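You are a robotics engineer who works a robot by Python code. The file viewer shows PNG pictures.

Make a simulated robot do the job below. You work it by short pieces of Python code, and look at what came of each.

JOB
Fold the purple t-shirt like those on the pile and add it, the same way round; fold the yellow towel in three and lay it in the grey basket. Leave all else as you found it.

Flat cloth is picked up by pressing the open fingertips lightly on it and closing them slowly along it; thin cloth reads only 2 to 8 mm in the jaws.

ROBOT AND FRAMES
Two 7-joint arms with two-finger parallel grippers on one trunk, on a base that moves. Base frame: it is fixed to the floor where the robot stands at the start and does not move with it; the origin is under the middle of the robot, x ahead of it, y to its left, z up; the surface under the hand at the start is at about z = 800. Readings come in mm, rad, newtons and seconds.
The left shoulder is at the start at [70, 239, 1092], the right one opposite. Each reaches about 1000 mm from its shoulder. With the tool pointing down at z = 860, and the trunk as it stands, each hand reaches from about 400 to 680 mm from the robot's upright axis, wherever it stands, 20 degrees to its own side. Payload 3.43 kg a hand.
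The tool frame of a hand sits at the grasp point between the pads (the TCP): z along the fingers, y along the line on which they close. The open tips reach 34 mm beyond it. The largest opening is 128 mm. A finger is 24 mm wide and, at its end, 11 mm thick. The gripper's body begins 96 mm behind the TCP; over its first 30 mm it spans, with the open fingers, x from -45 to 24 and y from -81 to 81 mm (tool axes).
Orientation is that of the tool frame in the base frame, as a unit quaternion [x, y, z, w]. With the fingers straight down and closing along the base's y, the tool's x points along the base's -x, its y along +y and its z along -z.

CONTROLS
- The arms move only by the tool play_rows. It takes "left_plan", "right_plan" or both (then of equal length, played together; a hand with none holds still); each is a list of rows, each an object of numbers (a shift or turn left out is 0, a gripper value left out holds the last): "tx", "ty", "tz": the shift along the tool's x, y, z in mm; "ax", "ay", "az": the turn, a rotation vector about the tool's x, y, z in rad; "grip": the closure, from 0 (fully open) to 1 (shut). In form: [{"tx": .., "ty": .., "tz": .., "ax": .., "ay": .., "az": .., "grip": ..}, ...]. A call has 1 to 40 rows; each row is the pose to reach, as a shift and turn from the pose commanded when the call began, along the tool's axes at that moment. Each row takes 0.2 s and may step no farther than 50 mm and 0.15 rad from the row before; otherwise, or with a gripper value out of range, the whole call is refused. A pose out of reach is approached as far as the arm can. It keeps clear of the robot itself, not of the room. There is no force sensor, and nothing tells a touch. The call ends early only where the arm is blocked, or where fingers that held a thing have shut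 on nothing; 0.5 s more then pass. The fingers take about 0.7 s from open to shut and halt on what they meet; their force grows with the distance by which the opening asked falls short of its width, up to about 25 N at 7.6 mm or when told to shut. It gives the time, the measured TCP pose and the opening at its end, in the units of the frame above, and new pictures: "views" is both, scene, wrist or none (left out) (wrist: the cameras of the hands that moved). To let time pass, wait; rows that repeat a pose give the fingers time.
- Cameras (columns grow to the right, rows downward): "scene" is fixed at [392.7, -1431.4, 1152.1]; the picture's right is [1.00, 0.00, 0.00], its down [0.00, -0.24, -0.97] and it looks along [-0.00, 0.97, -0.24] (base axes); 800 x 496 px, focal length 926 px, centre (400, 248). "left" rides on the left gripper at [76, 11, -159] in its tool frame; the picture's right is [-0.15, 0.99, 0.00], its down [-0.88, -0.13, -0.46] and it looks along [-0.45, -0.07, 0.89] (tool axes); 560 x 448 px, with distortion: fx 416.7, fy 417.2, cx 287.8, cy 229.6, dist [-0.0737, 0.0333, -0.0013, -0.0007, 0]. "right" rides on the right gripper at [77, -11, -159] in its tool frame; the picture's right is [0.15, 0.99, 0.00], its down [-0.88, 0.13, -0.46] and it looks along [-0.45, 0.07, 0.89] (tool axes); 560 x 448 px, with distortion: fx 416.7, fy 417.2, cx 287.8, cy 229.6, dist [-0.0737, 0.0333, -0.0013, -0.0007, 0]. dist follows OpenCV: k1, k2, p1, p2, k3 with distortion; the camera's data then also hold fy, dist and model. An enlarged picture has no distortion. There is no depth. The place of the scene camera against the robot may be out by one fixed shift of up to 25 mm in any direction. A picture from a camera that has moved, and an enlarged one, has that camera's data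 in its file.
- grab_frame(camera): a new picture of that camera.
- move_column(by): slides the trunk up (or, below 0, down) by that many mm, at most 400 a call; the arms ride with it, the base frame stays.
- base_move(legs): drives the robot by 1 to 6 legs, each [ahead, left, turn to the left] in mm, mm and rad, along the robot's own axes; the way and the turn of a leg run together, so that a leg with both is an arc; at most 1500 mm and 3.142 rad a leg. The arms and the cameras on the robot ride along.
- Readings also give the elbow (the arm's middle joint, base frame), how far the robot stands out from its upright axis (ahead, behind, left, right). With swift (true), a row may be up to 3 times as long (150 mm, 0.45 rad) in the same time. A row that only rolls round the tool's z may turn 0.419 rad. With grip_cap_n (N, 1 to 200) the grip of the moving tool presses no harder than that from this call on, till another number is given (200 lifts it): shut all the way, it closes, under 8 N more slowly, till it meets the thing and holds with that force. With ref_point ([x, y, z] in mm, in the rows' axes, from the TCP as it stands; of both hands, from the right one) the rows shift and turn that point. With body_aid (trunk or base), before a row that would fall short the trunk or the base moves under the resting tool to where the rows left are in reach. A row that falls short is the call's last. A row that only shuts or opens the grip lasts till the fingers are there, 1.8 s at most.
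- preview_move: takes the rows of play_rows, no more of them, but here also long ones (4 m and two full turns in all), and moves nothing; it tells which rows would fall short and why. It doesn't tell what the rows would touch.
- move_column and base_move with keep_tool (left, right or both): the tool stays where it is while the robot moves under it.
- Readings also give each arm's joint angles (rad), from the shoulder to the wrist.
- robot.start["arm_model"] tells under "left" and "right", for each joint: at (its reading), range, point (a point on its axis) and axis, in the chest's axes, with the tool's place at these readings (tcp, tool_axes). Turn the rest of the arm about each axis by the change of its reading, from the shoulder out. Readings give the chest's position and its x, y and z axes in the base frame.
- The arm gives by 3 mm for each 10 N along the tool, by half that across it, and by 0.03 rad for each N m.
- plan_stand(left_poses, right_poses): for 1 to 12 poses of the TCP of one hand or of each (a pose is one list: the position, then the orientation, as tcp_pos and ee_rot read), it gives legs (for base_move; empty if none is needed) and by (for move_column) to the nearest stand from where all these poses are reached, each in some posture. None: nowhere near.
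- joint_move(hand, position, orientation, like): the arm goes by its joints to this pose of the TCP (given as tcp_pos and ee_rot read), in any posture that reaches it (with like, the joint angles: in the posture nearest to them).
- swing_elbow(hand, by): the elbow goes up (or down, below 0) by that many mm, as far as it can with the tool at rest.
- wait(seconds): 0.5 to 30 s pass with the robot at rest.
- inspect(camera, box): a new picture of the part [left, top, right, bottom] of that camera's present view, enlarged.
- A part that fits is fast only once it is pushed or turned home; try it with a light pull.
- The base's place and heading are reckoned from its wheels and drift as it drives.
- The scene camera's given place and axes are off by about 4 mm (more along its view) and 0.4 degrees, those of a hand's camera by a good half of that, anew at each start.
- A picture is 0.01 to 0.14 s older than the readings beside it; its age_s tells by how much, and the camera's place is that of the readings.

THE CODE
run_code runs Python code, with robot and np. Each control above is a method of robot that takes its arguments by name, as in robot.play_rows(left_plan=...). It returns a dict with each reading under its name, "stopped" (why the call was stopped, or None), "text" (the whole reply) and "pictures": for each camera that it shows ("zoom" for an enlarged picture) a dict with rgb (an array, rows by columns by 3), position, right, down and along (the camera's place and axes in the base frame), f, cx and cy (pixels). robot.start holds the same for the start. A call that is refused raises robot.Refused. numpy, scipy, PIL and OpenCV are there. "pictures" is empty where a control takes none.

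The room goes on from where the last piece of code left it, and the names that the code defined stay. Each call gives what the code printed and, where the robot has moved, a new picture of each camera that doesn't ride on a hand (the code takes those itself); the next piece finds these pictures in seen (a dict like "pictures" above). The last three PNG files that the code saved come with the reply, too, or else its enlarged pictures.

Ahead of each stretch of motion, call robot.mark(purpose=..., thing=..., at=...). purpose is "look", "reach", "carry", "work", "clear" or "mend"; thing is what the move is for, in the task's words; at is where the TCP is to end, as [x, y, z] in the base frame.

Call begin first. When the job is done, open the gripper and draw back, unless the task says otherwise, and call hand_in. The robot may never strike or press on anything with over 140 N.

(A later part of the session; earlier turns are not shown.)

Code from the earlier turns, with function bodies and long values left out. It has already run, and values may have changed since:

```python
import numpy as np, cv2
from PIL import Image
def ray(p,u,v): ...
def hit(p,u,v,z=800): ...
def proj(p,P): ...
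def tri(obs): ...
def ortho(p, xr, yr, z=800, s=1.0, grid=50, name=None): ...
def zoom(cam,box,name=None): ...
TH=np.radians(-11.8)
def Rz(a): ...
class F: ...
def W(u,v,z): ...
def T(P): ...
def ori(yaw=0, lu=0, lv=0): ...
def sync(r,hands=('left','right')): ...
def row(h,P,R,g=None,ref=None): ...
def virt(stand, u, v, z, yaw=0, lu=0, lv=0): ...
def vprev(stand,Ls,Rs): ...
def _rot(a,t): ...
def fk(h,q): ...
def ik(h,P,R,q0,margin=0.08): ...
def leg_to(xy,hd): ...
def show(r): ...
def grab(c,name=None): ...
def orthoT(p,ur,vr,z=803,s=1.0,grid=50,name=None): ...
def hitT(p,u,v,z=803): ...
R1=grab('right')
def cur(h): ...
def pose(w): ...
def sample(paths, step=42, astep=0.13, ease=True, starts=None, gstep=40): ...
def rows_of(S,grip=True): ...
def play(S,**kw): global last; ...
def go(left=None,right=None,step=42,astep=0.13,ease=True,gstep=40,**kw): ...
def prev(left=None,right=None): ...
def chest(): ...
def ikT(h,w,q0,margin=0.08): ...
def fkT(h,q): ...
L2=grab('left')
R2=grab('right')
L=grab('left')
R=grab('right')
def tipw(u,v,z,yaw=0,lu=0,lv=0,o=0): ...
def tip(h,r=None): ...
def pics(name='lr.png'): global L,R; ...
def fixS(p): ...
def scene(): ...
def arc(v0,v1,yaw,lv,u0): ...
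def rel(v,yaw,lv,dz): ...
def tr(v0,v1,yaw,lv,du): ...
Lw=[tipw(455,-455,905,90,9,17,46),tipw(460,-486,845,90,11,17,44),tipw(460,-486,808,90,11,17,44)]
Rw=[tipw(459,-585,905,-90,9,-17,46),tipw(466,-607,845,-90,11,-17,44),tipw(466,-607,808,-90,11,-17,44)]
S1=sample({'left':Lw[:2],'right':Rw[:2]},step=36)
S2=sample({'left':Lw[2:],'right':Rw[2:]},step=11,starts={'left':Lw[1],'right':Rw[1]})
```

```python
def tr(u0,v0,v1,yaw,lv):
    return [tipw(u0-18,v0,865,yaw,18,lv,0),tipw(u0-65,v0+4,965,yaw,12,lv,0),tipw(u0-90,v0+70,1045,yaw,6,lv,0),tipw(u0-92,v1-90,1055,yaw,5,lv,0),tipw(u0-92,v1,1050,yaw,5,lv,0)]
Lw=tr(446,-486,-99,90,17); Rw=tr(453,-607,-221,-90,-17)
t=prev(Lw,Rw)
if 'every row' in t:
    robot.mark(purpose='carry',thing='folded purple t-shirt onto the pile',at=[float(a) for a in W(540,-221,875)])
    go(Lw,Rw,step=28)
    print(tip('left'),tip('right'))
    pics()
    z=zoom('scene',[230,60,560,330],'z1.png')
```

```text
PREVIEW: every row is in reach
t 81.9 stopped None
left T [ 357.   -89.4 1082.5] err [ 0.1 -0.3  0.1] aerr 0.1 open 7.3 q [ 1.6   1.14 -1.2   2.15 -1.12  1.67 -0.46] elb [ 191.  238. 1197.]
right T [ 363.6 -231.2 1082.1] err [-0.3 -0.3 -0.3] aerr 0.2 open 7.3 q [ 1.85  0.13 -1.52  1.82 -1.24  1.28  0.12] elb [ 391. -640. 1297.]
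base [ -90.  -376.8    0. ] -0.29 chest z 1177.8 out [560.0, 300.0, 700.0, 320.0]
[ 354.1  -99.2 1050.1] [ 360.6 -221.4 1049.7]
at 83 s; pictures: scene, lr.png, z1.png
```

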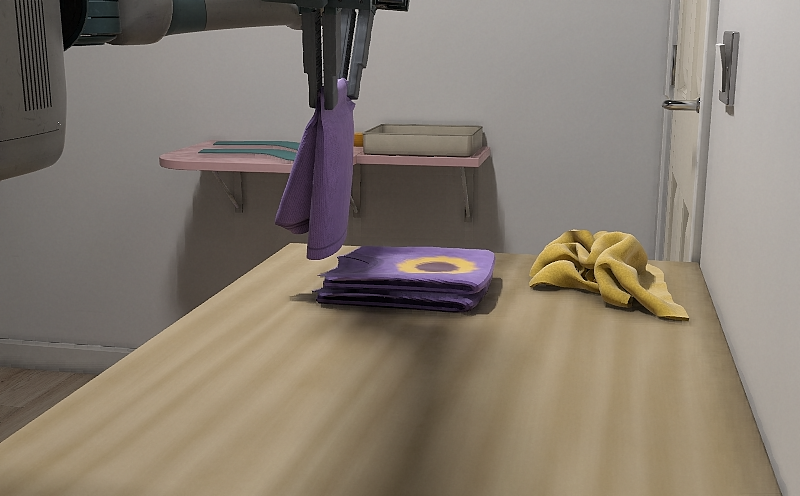

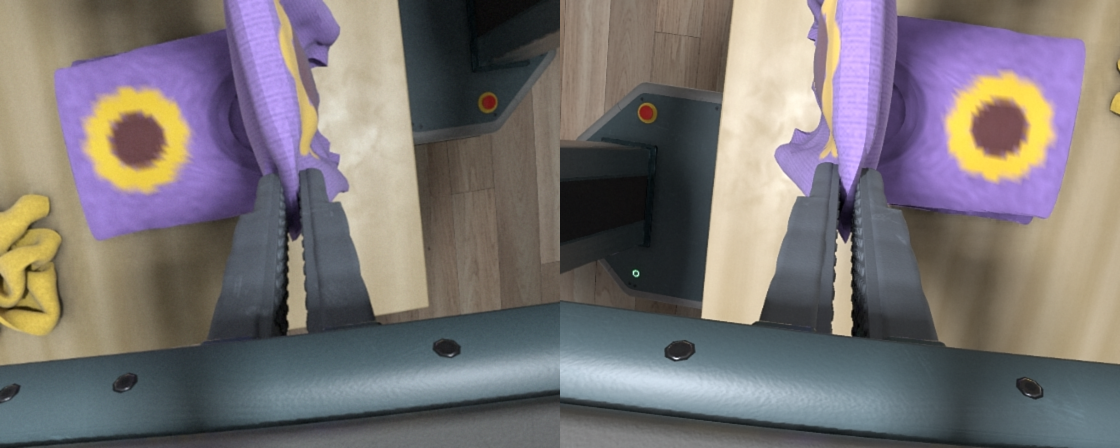

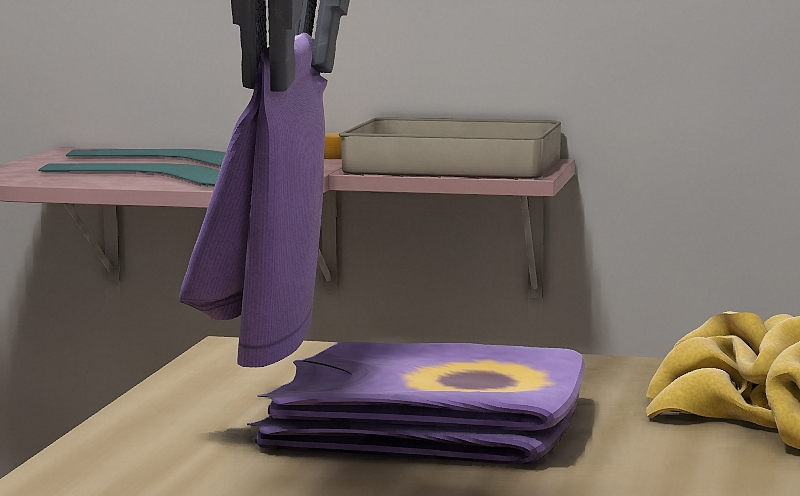

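```python
Image.fromarray(np.hstack([orthoT(L,(300,600),(-280,-20),z=836,s=2.4,grid=20),orthoT(R,(300,600),(-280,-20),z=836,s=2.4,grid=20)])).save('o.png')
def hitV(p,uu,vv,v):
    d=ray(p,uu,vv)@Rz(F.th); o=T(p['position']); return (o+d*(v-o[1])/d[1]).round(1)
zf=fixS(z)
print('hem R',hitV(zf,243,366,-243),'hem L',hitV(zf,305,340,-78),'pile corner',hitV(zf,272,401,-243),'pile bottom',hitV(zf,260,446,-250),'collar',hitV(zf,180,298,-220),'tipR',hitV(zf,262,90,-232),'pile far',hitV(zf,550,422,-232))
```

```text
hem R [ 346.3 -243.   858.8] hem L [344.8 -78.  837.8] pile corner [ 366.3 -243.   835.2] pile bottom [ 359.2 -250.   804.7] collar [ 294.4 -220.   899.1] tipR [ 360.5 -232.  1045.1] pile far [ 555.9 -232.   828.5]
at 83 s; pictures: o.png
```

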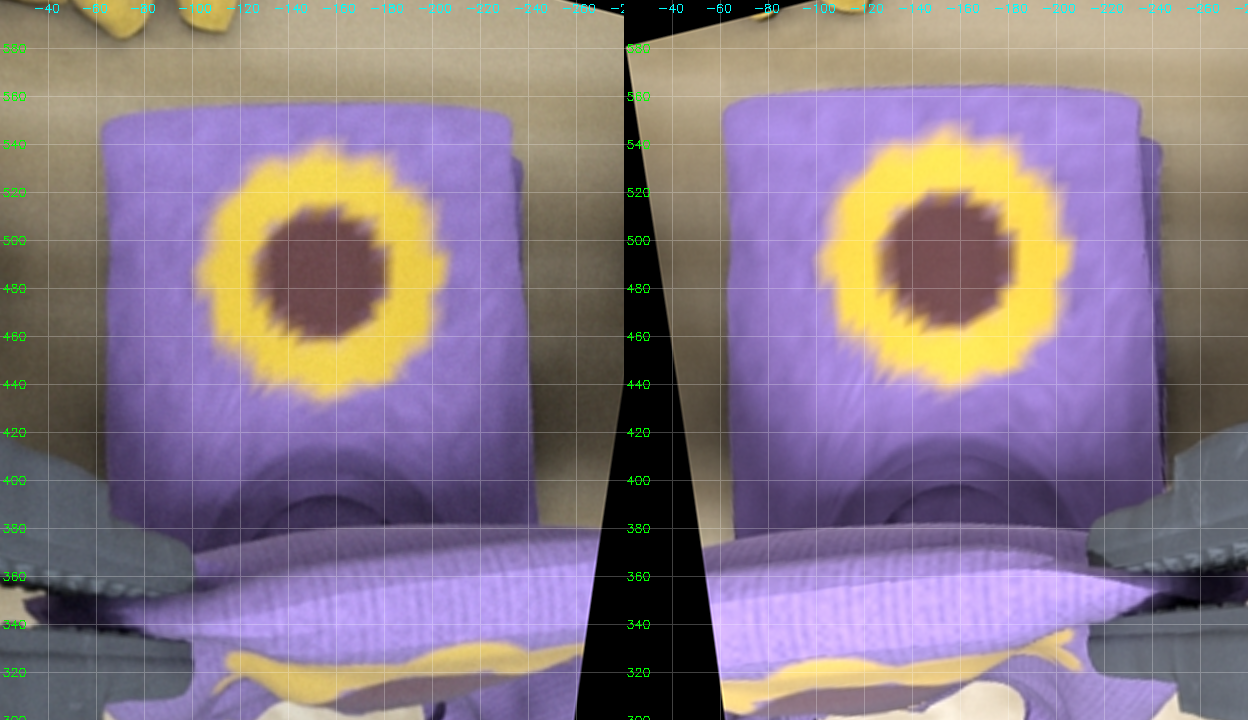

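```python
def lay(du,dv,yaw,lv):
    return [tipw(363+du,-154+dv,1028,yaw,6,lv,0),tipw(392+du,-153+dv,1000,yaw,10,lv,0),tipw(445+du,-152+dv,952,yaw,15,lv,0),tipw(490+du,-151+dv,902,yaw,20,lv,0)]
Lw=lay(-2,59.5,90,17); Rw=lay(2,-62.5,-90,-17)
t=prev(Lw,Rw)
if 'every row' in t:
    go(Lw,Rw,step=16)
    print(tip('left'),tip('right'))
    pics()
    z=zoom('scene',[290,170,540,330],'z1.png')
    Image.fromarray(np.hstack([orthoT(L,(300,600),(-280,-20),z=845,s=2.4,grid=20),orthoT(R,(300,600),(-280,-20),z=845,s=2.4,grid=20)])).save('o.png')
```

```text
PREVIEW: every row is in reach
t 86.3 stopped None
left T [499.6 -82.3 933. ] err [ 0.1 -0.5  0.5] aerr 0.2 open 7.3 q [ 1.4   0.85 -1.36  1.51 -1.24  1.72 -0.87] elb [ 287.  163. 1130.]
right T [ 502.7 -223.8  932.9] err [-0.8 -0.6  0.4] aerr 0.3 open 7.3 q [ 1.53 -0.   -1.58  1.15 -1.16  1.42 -0.47] elb [ 407. -585. 1159.]
base [ -90.  -376.8    0. ] -0.29 chest z 1176.0 out [730.0, 300.0, 620.0, 300.0]
[488.2 -92.1 902.5] [ 491.3 -214.2  902.3]
at 86 s; pictures: scene, lr.png, z1.png, o.png
```

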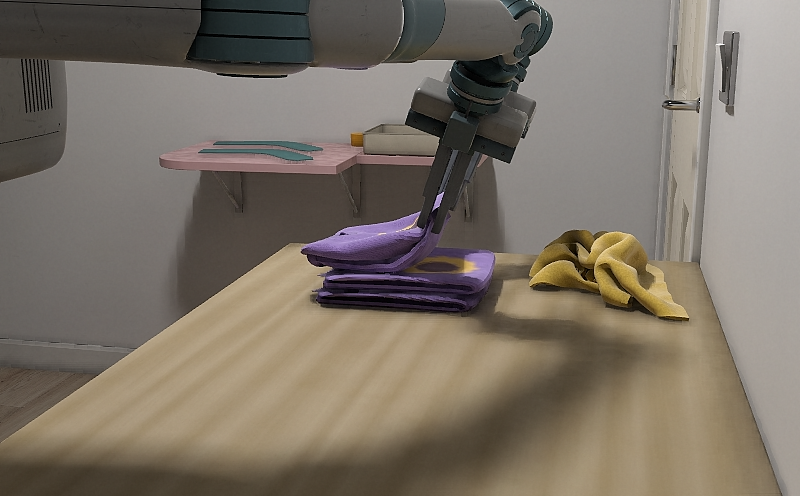

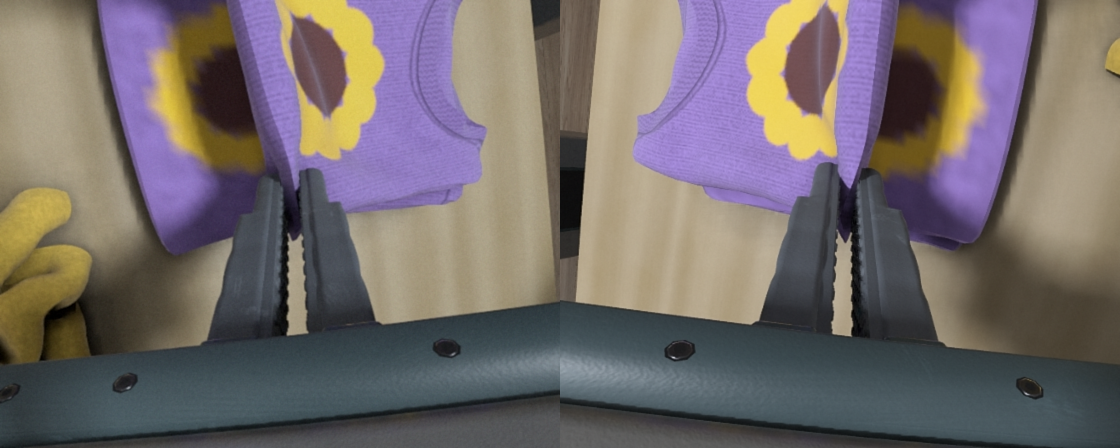

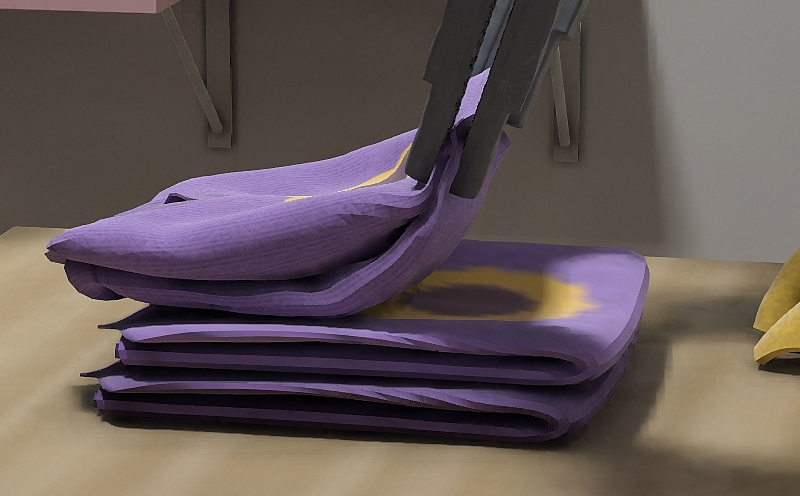

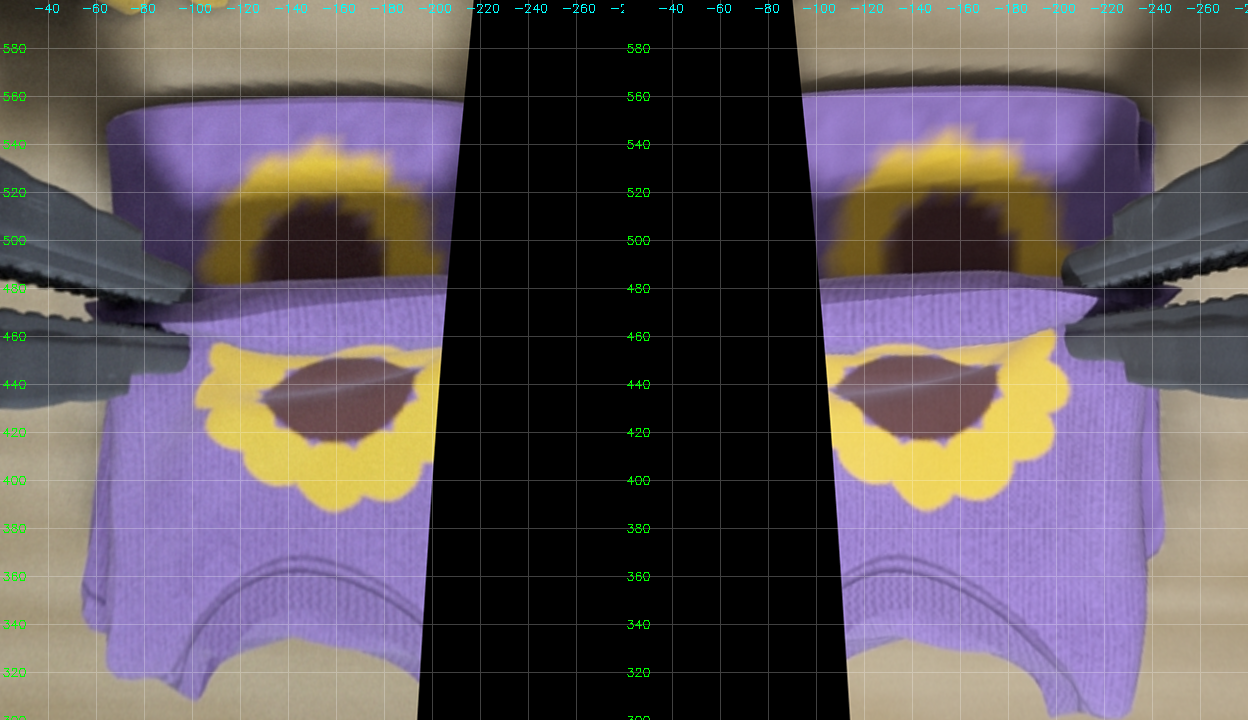

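```python
z=zoom('scene',[295,225,395,295],'z1.png')
z2=zoom('right',[50,100,260,260],'z2.png')
z3=zoom('left',[340,100,520,250],'z3.png')
```

```text
at 86 s; pictures: z1.png, z2.png, z3.png
```

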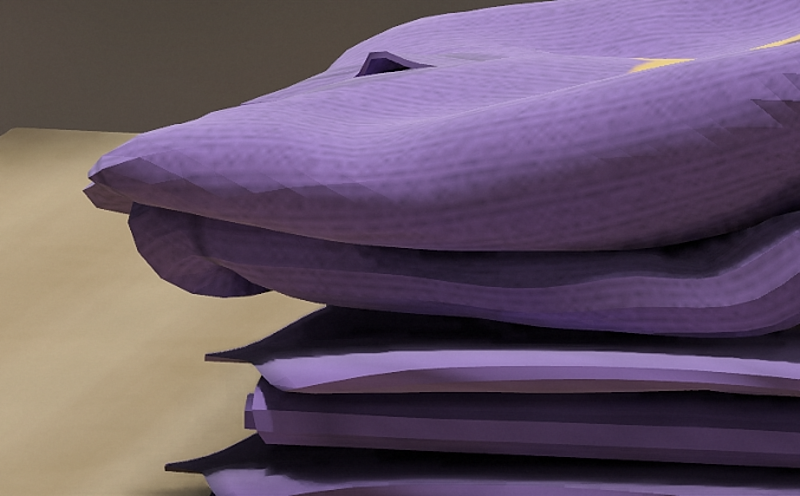

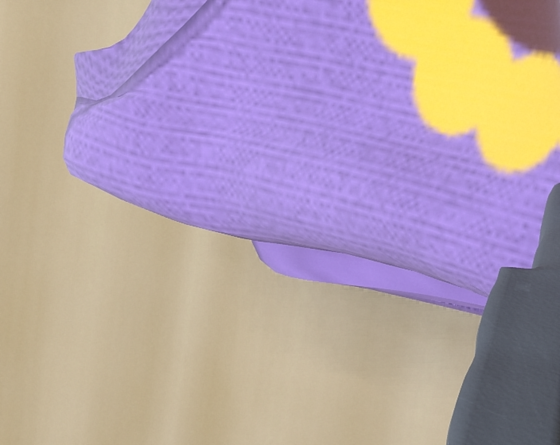

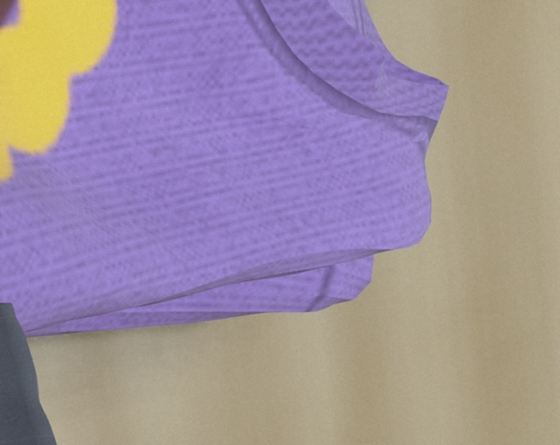

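```python
def lay(du,dv,yaw,lv):
    return [tipw(516+du,-152+dv,872,yaw,22,lv,0),tipw(528+du,-152+dv,852,yaw,24,lv,0)]
go(lay(-2,59.5,90,17),lay(2,-62.5,-90,-17),step=12)
pics('lr0.png')
z=zoom('scene',[290,190,540,330],'z0.png')
def rel(du,dv,yaw,lv):
    return [tipw(536+du,-152+dv,854,yaw,16,lv,22),tipw(558+du,-152+dv,858,yaw,6,lv,50),tipw(578+du,-152+dv,864,yaw,0,lv,56)]
robot.mark(purpose='clear',thing='folded purple t-shirt',at=[float(a) for a in W(580,-224,897)])
go(rel(-2,59.5,90,17),rel(2,-62.5,-90,-17),step=12,gstep=12)
pics()
z=zoom('scene',[290,190,540,330],'z1.png')
```

```text
t 88.3 stopped None
left T [539.1 -83.5 883.9] err [-0.6 -0.7  2.3] aerr 0.2 open 7.7 q [ 1.35  0.72 -1.4   1.24 -1.27  1.75 -1.02] elb [ 320.  119. 1107.]
right T [ 543.  -224.7  884. ] err [-0.6 -0.6  2.4] aerr 0.3 open 7.7 q [ 1.45 -0.12 -1.59  0.77 -1.14  1.52 -0.71] elb [ 398. -534. 1125.]
base [ -90.1 -376.8    0. ] -0.29 chest z 1176.2 out [790.0, 300.0, 580.0, 300.0]
t 91.8 stopped None
left T [576.4 -82.9 896.9] err [ 0.4 -0.3  0.4] aerr 0.3 open 54.9 q [ 1.36  0.86 -1.36  1.52 -1.48  1.42 -0.93] elb [ 284.  163. 1119.]
right T [ 579.9 -225.3  897. ] err [-0.1 -0.8  0.5] aerr 0.1 open 55.3 q [ 1.56  0.   -1.71  1.16 -1.4   1.17 -0.46] elb [ 408. -587. 1168.]
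base [ -90.  -376.8    0. ] -0.29 chest z 1176.1 out [730.0, 300.0, 620.0, 300.0]
at 92 s; pictures: scene, z0.png, lr.png, z1.png
```

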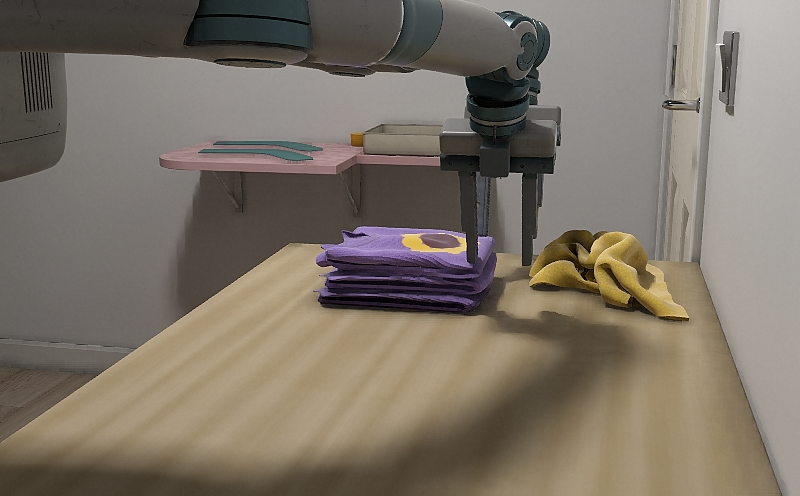

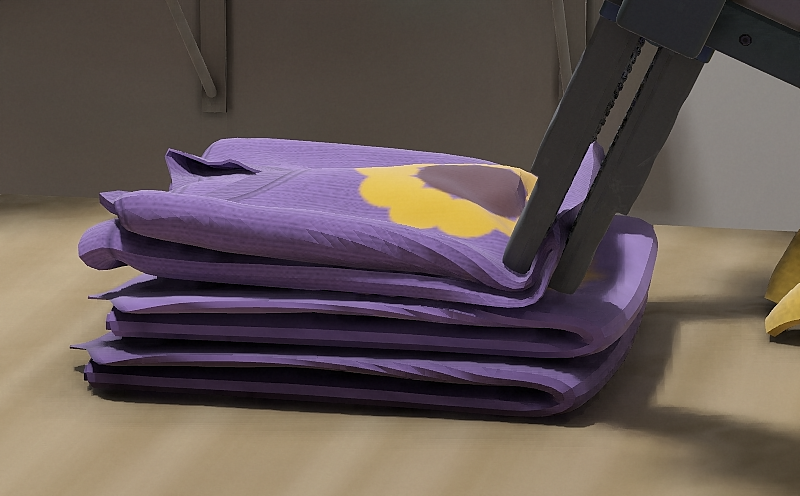

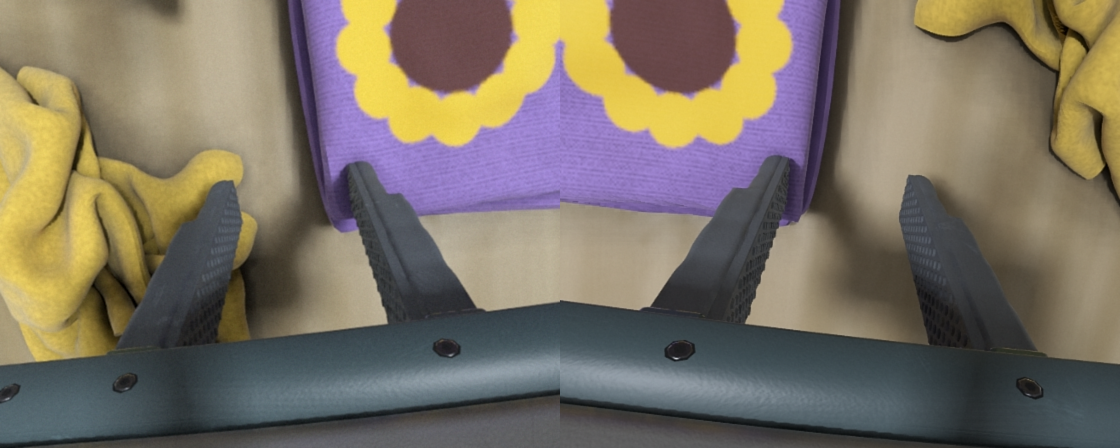

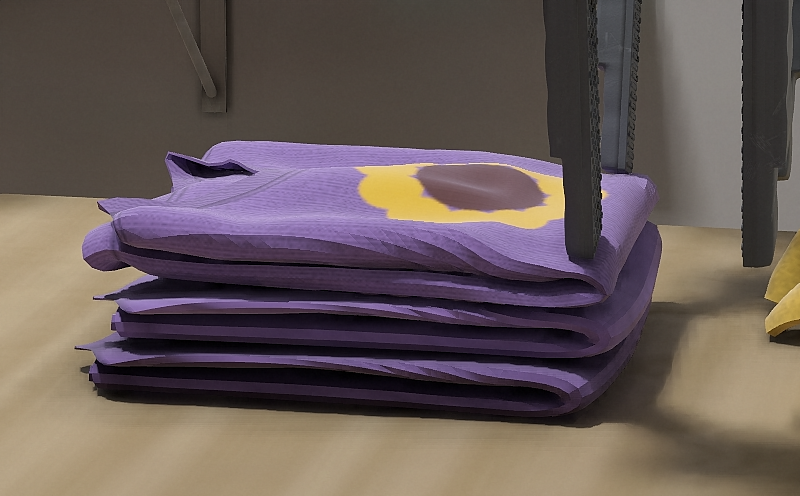

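```python
Lw=[tipw(578,-90,910,85,0,15,70),[630,-75,1020,10,0,0,128]]
Rw=[tipw(578,-218,910,-85,0,-15,70),[500,-270,1020,-55,0,-15,128]]
t=prev(Lw,Rw)
if 'every row' in t:
    robot.mark(purpose='reach',thing='yellow towel',at=[float(a) for a in W(630,-75,1020)])
    go(Lw,Rw,step=36,gstep=30)
    pics(); Lt1,Rt1=L,R
    Image.fromarray(np.hstack([orthoT(L,(530,860),(-280,120),z=815,s=2.4,grid=50),orthoT(R,(300,630),(-300,0),z=855,s=2.4,grid=20)])).save('o.png')
    Zt1=zoom('scene',[510,205,710,335],'z1.png')
```

```text
PREVIEW: every row is in reach
t 94.8 stopped None
left T [ 630.1  -75.3 1020.4] err [ 0.1 -0.3  0.4] aerr 0.2 open 127.7 q [ 1.61  0.66 -1.4   1.3  -1.6   1.76 -2.32] elb [ 341.   98. 1196.]
right T [ 499.4 -270.7 1020.4] err [-0.6 -0.7  0.4] aerr 0.2 open 127.4 q [ 1.74  0.17 -1.6   1.57 -1.37  1.31 -0.8 ] elb [ 400. -659. 1245.]
base [ -90.  -376.8    0. ] -0.29 chest z 1176.1 out [770.0, 300.0, 560.0, 340.0]
at 95 s; pictures: scene, lr.png, o.png, z1.png
```

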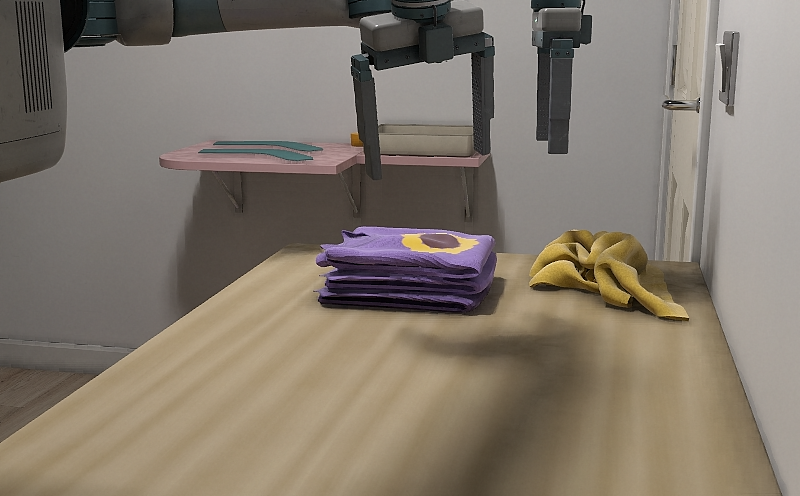

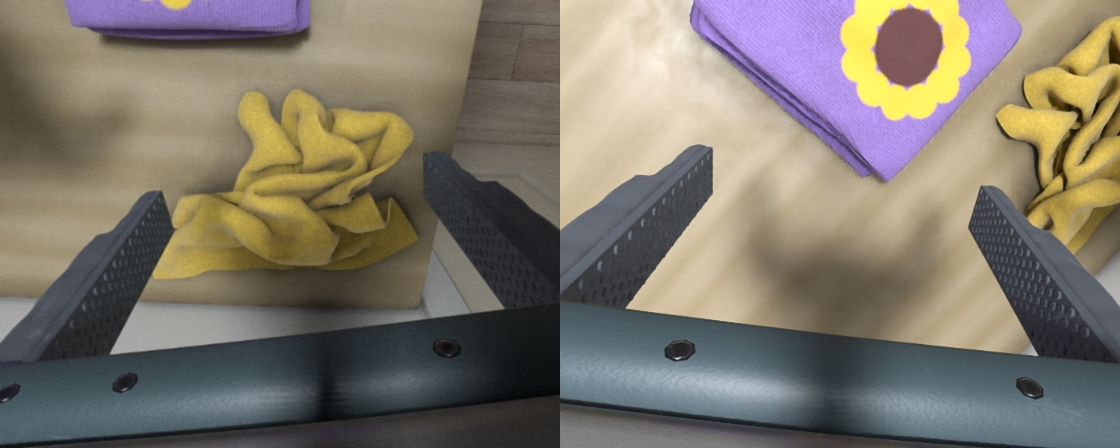

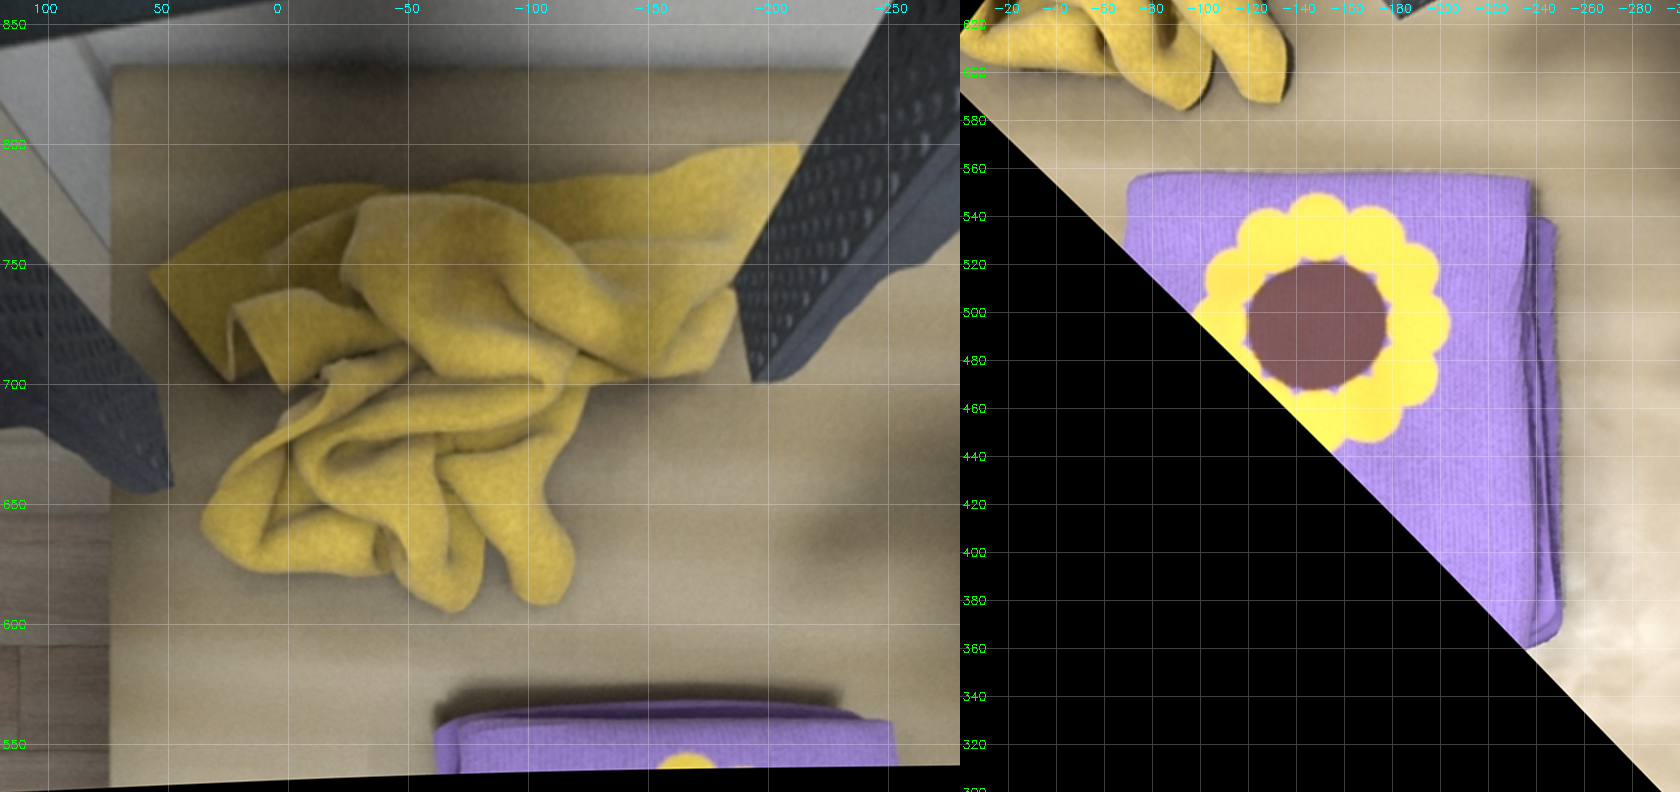

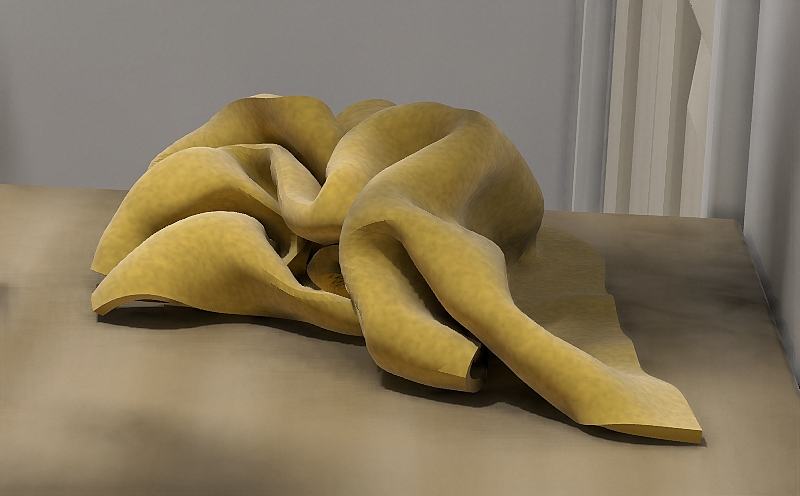

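```python
def hitU(p,uu,vv,u):
    d=ray(p,uu,vv)@Rz(F.th); o=T(p['position']); return (o+d*(u-o[0])/d[0]).round(1)
S=scene()
print('wall foot',hitT(S,699,262,800).round(),hitT(S,783,496,800).round())
print('switch',hitU(S,738,33,846),hitU(S,733,110,846),hitU(S,717,45,826),'handle',hitU(S,698,104,850),hitU(S,663,104,795))
robot.mark(purpose='reach',thing='yellow towel',at=[float(a) for a in W(740,35,836)])
last=robot.base_move(legs=[leg_to(W(-55,-110,0),TH)],keep_tool='both'); print(last['stopped']); show(last); sync(last)
pics()
```

```text
wall foot [850.  78. 800.] [ 841. -637.  800.]
switch [ 846.  -154.2 1135.2] [ 846.  -166.9 1047.2] [ 826.  -134.6 1120.9] handle [ 850.   259.2 1017.9] [ 795.   254.6 1017.3]
None
t 100.7 stopped None
left T [ 627.3  -75.  1020.5] err [-2.7 -0.   0.5] aerr 0.1 open 127.7 q [ 1.61  0.24 -1.4   1.31 -1.58  1.75 -1.89] elb [ 436.  201. 1200.]
right T [ 496.7 -270.1 1020.5] err [-3.3 -0.1  0.5] aerr 0.3 open 127.4 q [ 1.74  0.79 -1.59  1.97 -1.33  1.37 -1.01] elb [ 333. -629. 1231.]
base [ -61.3 -110.2    0. ] -0.0 chest z 1176.5 out [740.0, 300.0, 390.0, 590.0]
at 101 s; pictures: scene, lr.png
```

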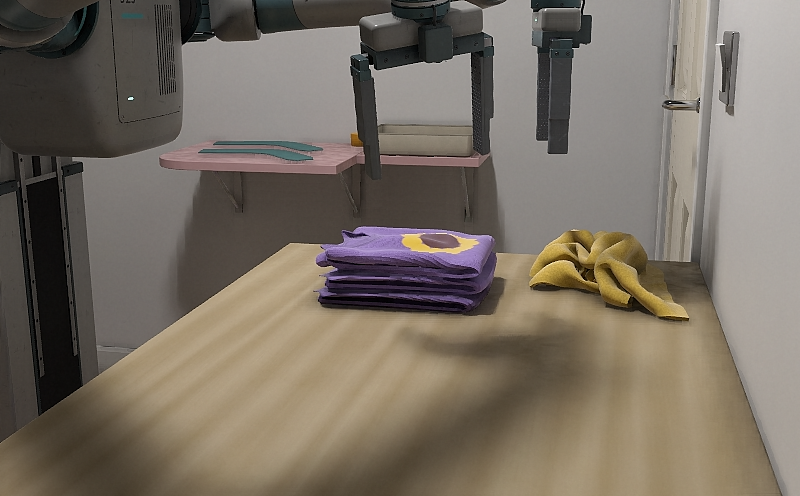

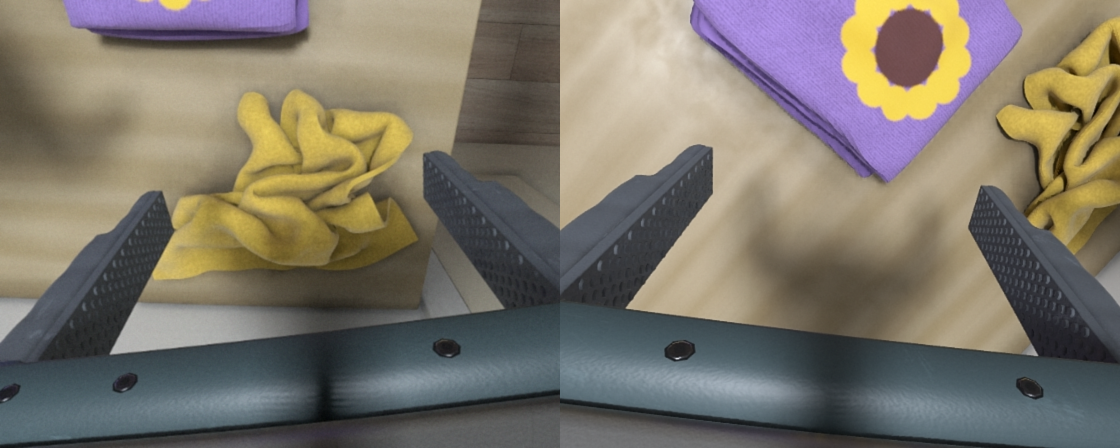

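```python
Lw=[tipw(690,-10,955,22,-8,-3,80),tipw(735,28,895,35,-12,-8,50)]
Rw=[tipw(660,-245,960,-22,-10,-6,80),tipw(785,-205,895,0,-18,0,50)]
t=prev(Lw+[tipw(740,35,804,35,-12,-8,40)],Rw+[tipw(798,-205,804,0,-18,0,40)])
if 'every row' in t:
    go(Lw,Rw,step=36,gstep=30)
    print(tip('left'),tip('right'))
    pics()
    Image.fromarray(np.hstack([orthoT(L,(660,860),(-80,120),z=804,s=3.5,grid=20),orthoT(R,(660,860),(-300,-100),z=804,s=3.5,grid=20)])).save('o.png')
```

```text
PREVIEW: every row is in reach
t 103.6 stopped None
left T [727.9  24.3 927.5] err [-0.   1.  -0.4] aerr 0.3 open 50.0 q [ 1.52  0.3  -1.52  1.18 -1.88  1.55 -1.66] elb [ 431.  228. 1158.]
right T [ 775.3 -204.6  927. ] err [ 0.8  0.4 -0.3] aerr 0.2 open 49.3 q [ 1.6   0.24 -1.71  1.04 -1.72  1.26 -2.3 ] elb [ 437. -419. 1185.]
base [ -61.2 -110.4    0. ] 0.11 chest z 1175.5 out [860.0, 300.0, 410.0, 390.0]
[734.9  28.9 894.5] [ 785.8 -204.7  894.7]
at 104 s; pictures: scene, lr.png, o.png
```

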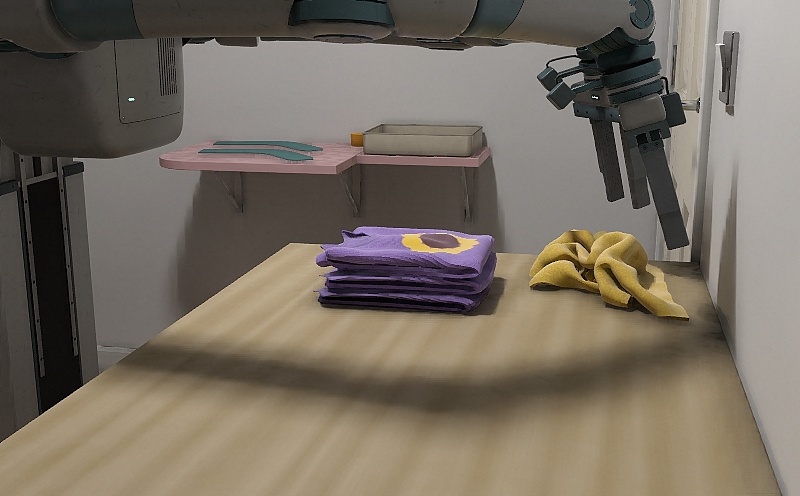

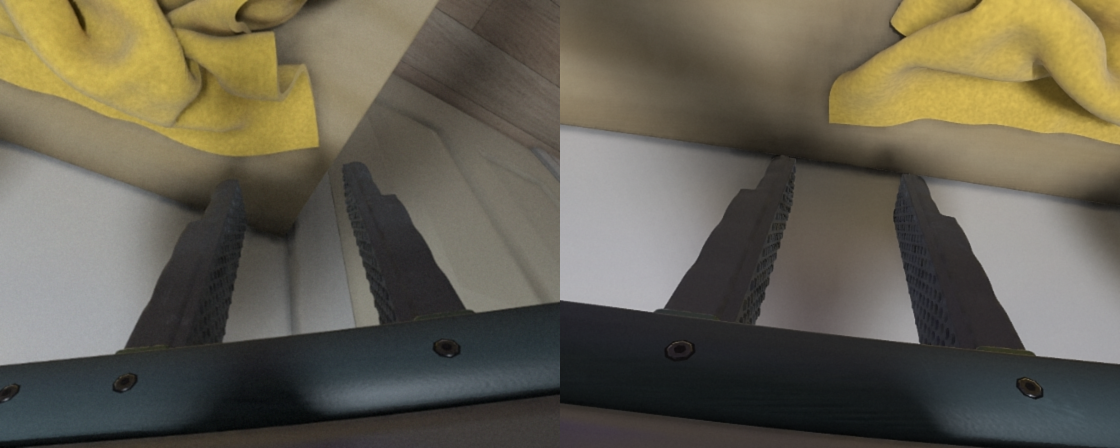

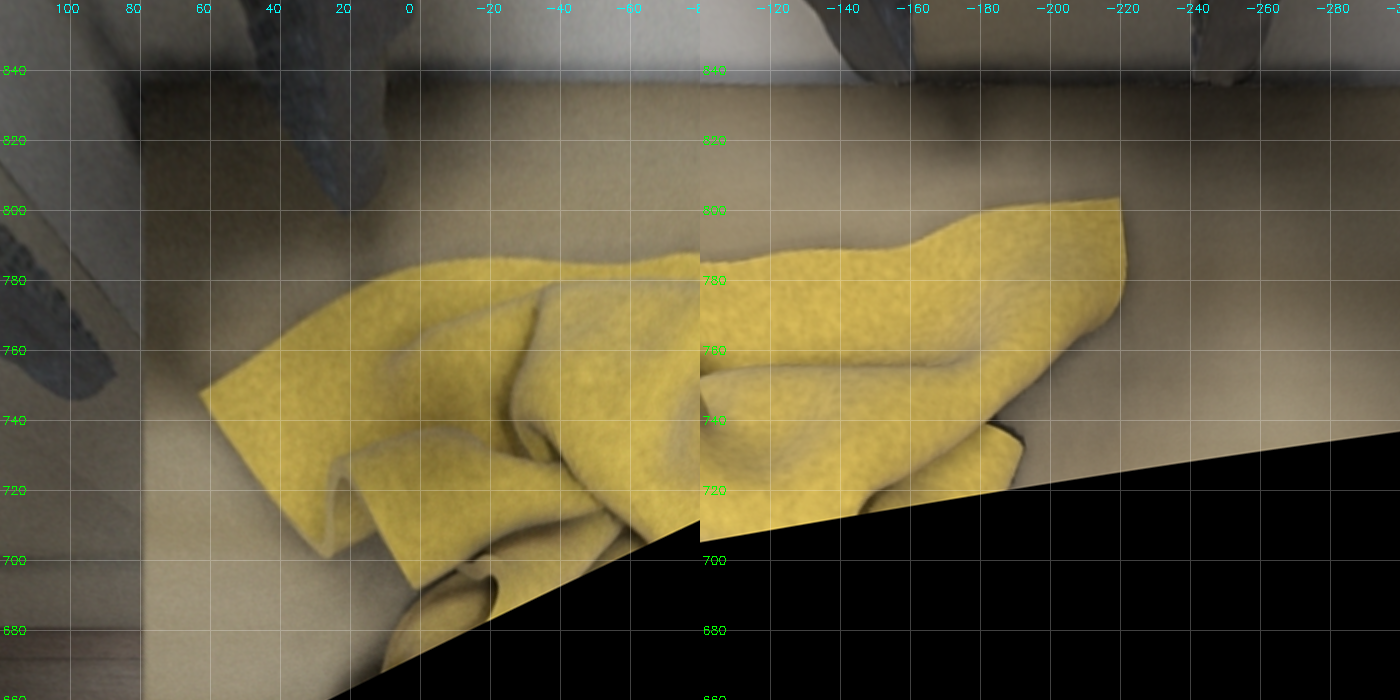

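```python
nA=np.array([0.59,-0.81]); gA=np.array([749.5,34.5]); gB=np.array([789,-197.])
Lw=[tipw(*gA,835,36,-11.3,-8.3,36),tipw(*gA,803.5,36,-11.3,-8.3,36)]
Rw=[tipw(*gB,835,0,-16,0,36),tipw(*gB,803.5,0,-16,0,36)]
S1=sample({'left':Lw[:1],'right':Rw[:1]},step=28,ease=False)
S2=sample({'left':Lw[1:],'right':Rw[1:]},step=11,starts={'left':Lw[0],'right':Rw[0]})
play({h:np.vstack([S1[h],S2[h]]) for h in S1})
print(tip('left'),tip('right'))
pics('lr0.png')
eL=tip('left')[2]-803.5; eR=tip('right')[2]-803.5
if eL>1 and eR>1:
    go([tipw(*(gA+nA*4),803.5,36,-11.3,-8.3,0)],[tipw(*(gB+[0,4]),803.5,0,-16,0,0)],gstep=6,ease=False)
    pics()
z=zoom('scene',[600,230,760,340],'z1.png')
```

```text
t 105.4 stopped None
left T [743.   30.4 839. ] err [0.1 0.8 2.5] aerr 0.2 open 36.0 q [ 1.42  0.26 -1.56  1.02 -1.93  1.42 -1.7 ] elb [ 431.  207. 1111.]
right T [ 780.3 -196.4  839.5] err [0.6 0.6 3.3] aerr 0.2 open 36.4 q [ 1.48  0.17 -1.73  0.88 -1.73  1.17 -2.37] elb [ 439. -388. 1132.]
base [ -61.1 -110.3    0. ] -0.0 chest z 1175.7 out [860.0, 300.0, 390.0, 360.0]
[749.6  35.2 806. ] [ 789.7 -196.4  806.8]
t 112.8 stopped None
left T [745.3  26.4 838.9] err [ 0.  -0.   2.4] aerr 0.0 open 5.2 q [ 1.42  0.24 -1.57  1.   -1.93  1.42 -1.71] elb [ 432.  202. 1111.]
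right T [ 780.1 -192.7  839.4] err [0.5 0.3 3.2] aerr 0.3 open 4.5 q [ 1.48  0.17 -1.73  0.88 -1.73  1.17 -2.37] elb [ 438. -387. 1132.]
base [ -61.1 -110.3    0. ] -0.0 chest z 1175.5 out [860.0, 300.0, 380.0, 360.0]
at 113 s; pictures: scene, lr0.png, lr.png, z1.png
```

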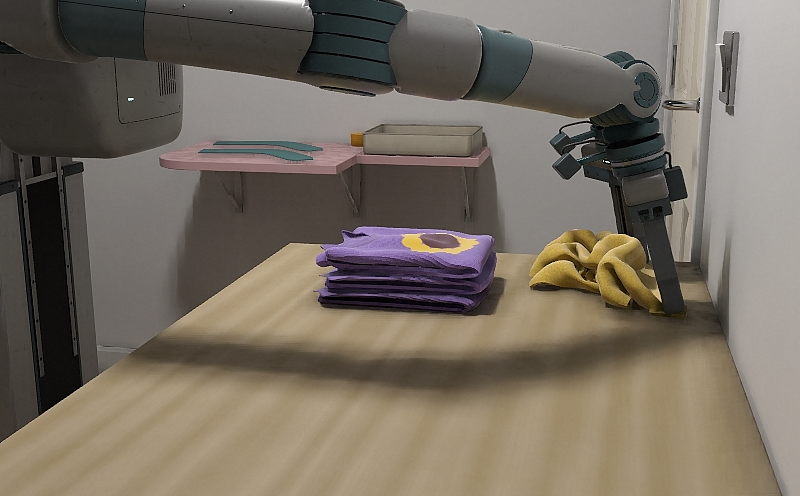

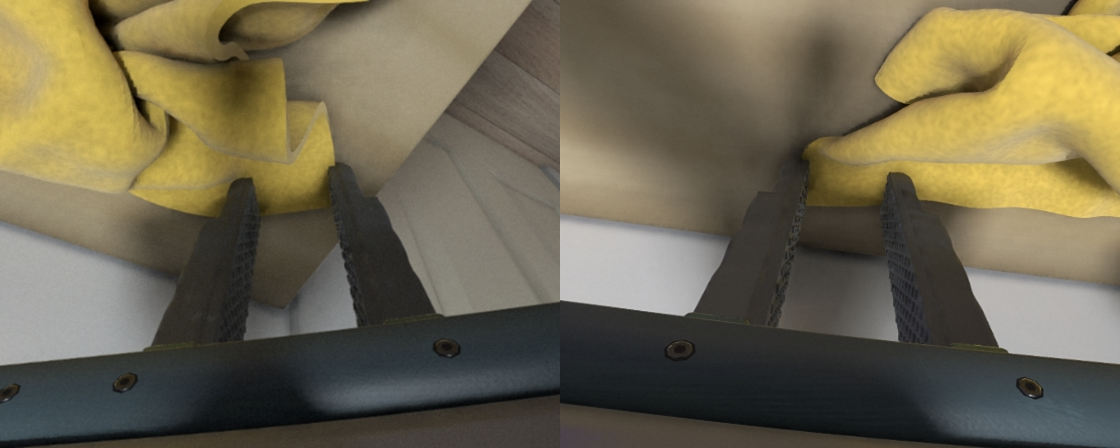

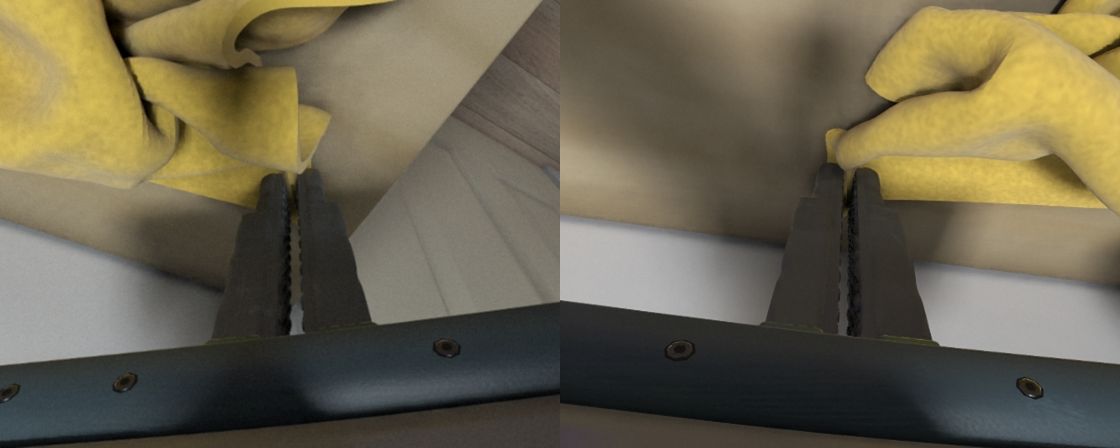

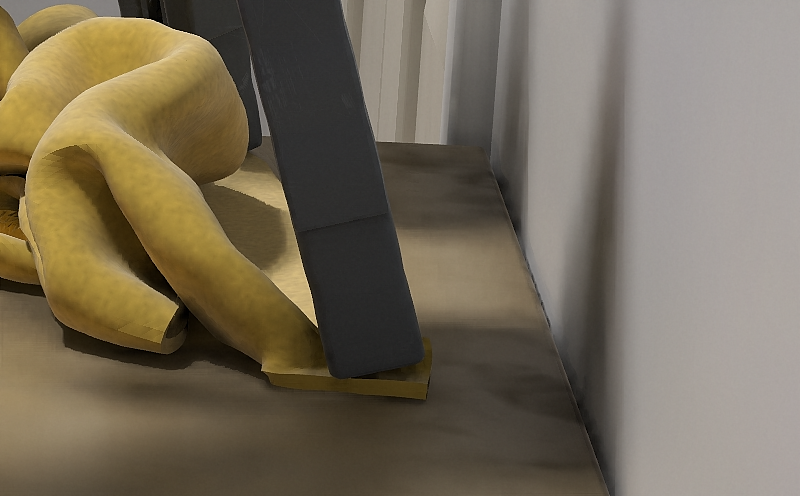

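```python
Lw=[tipw(748,31,870,25,-13,-5,0),tipw(735,28,960,8,-16,-2,0),tipw(720,25,1060,0,-18,0,0)]
Rw=[tipw(778,-194,870,0,-16,0,0),tipw(745,-198,960,0,-17,0,0),tipw(720,-202,1060,0,-18,0,0)]
t=prev(Lw,Rw)
if 'every row' in t:
    robot.mark(purpose='carry',thing='yellow towel, lift it to hang',at=[float(a) for a in W(700,25,1330)])
    r=go(Lw,Rw,step=30)
    if not r['stopped'] and min(r['left_opening'],r['right_opening'])>2:
        last=robot.move_column(by=200); sync(last); show(last)
    print(tip('left'),tip('right'))
    pics()
```

```text
PREVIEW: every row is in reach
t 116.1 stopped None
left T [ 709.2   26.2 1091.6] err [-0.3  1.2 -0.7] aerr 0.1 open 4.9 q [ 1.73  0.41 -1.45  1.34 -1.72  1.59 -2.22] elb [ 412.  274. 1246.]
right T [ 709.5 -201.4 1092.2] err [-0.   0.6 -0.1] aerr 0.1 open 4.2 q [ 1.84  0.34 -1.64  1.3  -1.59  1.48 -2.17] elb [ 414. -459. 1285.]
base [ -61.1 -110.3    0. ] -0.0 chest z 1176.1 out [790.0, 300.0, 460.0, 430.0]
t 119.0 stopped None
left T [ 709.9   26.3 1290.9] err [0. 0. 0.] aerr 0.0 open 4.9 q [ 1.72  0.41 -1.44  1.35 -1.73  1.6  -2.22] elb [ 413.  274. 1443.]
right T [ 710.3 -201.2 1291.6] err [0. 0. 0.] aerr 0.0 open 4.2 q [ 1.84  0.34 -1.64  1.31 -1.59  1.48 -2.17] elb [ 414. -459. 1485.]
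base [ -61.1 -110.3    0. ] -0.0 chest z 1376.0 out [790.0, 300.0, 460.0, 430.0]
[ 720.4   26.3 1258.5] [ 720.7 -201.3 1259.3]
at 120 s; pictures: scene, lr.png
```

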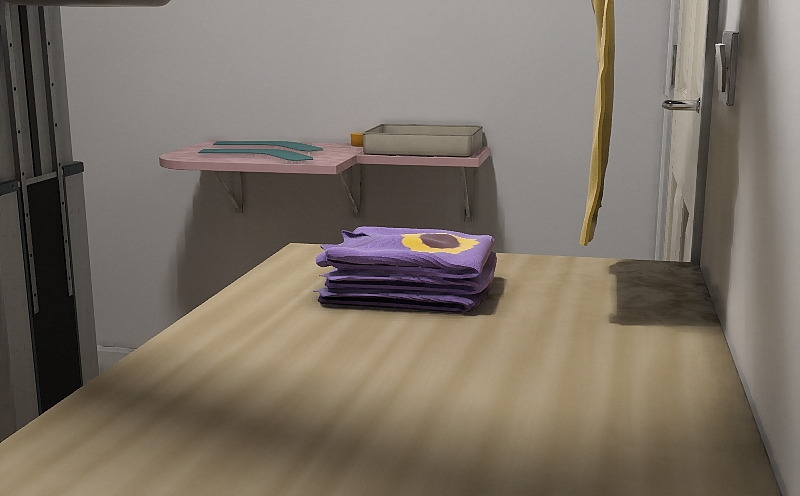

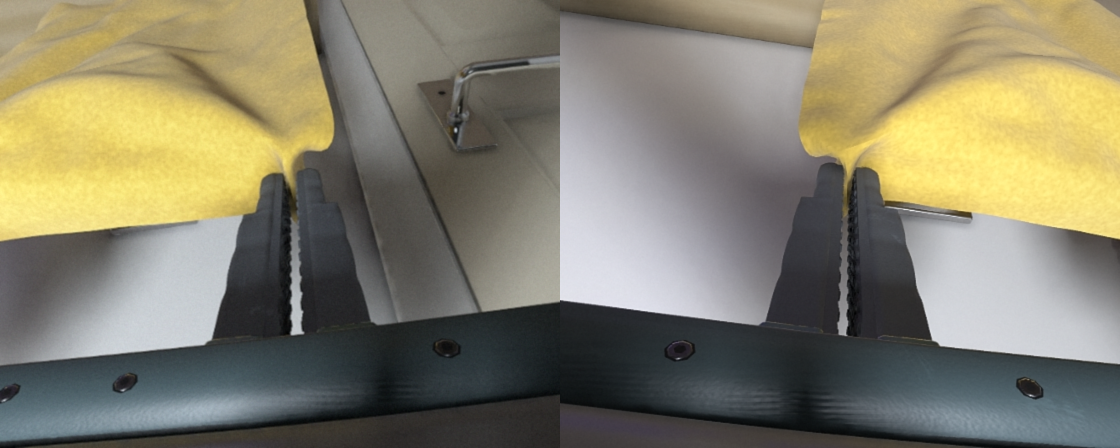

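```python
z=zoom('scene',[520,130,680,260],'z1.png'); zf=fixS(z)
S=scene()
print(hitV(S,585,245,-235),hitV(S,593,238,-100),hitV(S,600,205,60))
print('basket rim',[T(tri([(R1,a[0],a[1]),(R2,b[0],b[1])])[0]).round() for a,b in [((466,96),(424,77)),((122,58),(160,46))]])
Image.fromarray(np.hstack([orthoT(R2,(180,680),(-1180,-820),z=858,s=1.6,grid=50),orthoT(R2,(180,680),(-1180,-820),z=803,s=1.6,grid=50),orthoT(L2,(400,900),(-1000,-700),z=858,s=1.6,grid=50)])).save('o.png')
```

```text
[ 683.5 -235.   892. ] [ 693. -100.  870.] [701.4  60.  883.8]
basket rim [array([ 222., -887.,  858.]), array([  231., -1106.,   853.])]
at 121 s; pictures: z1.png, o.png
```

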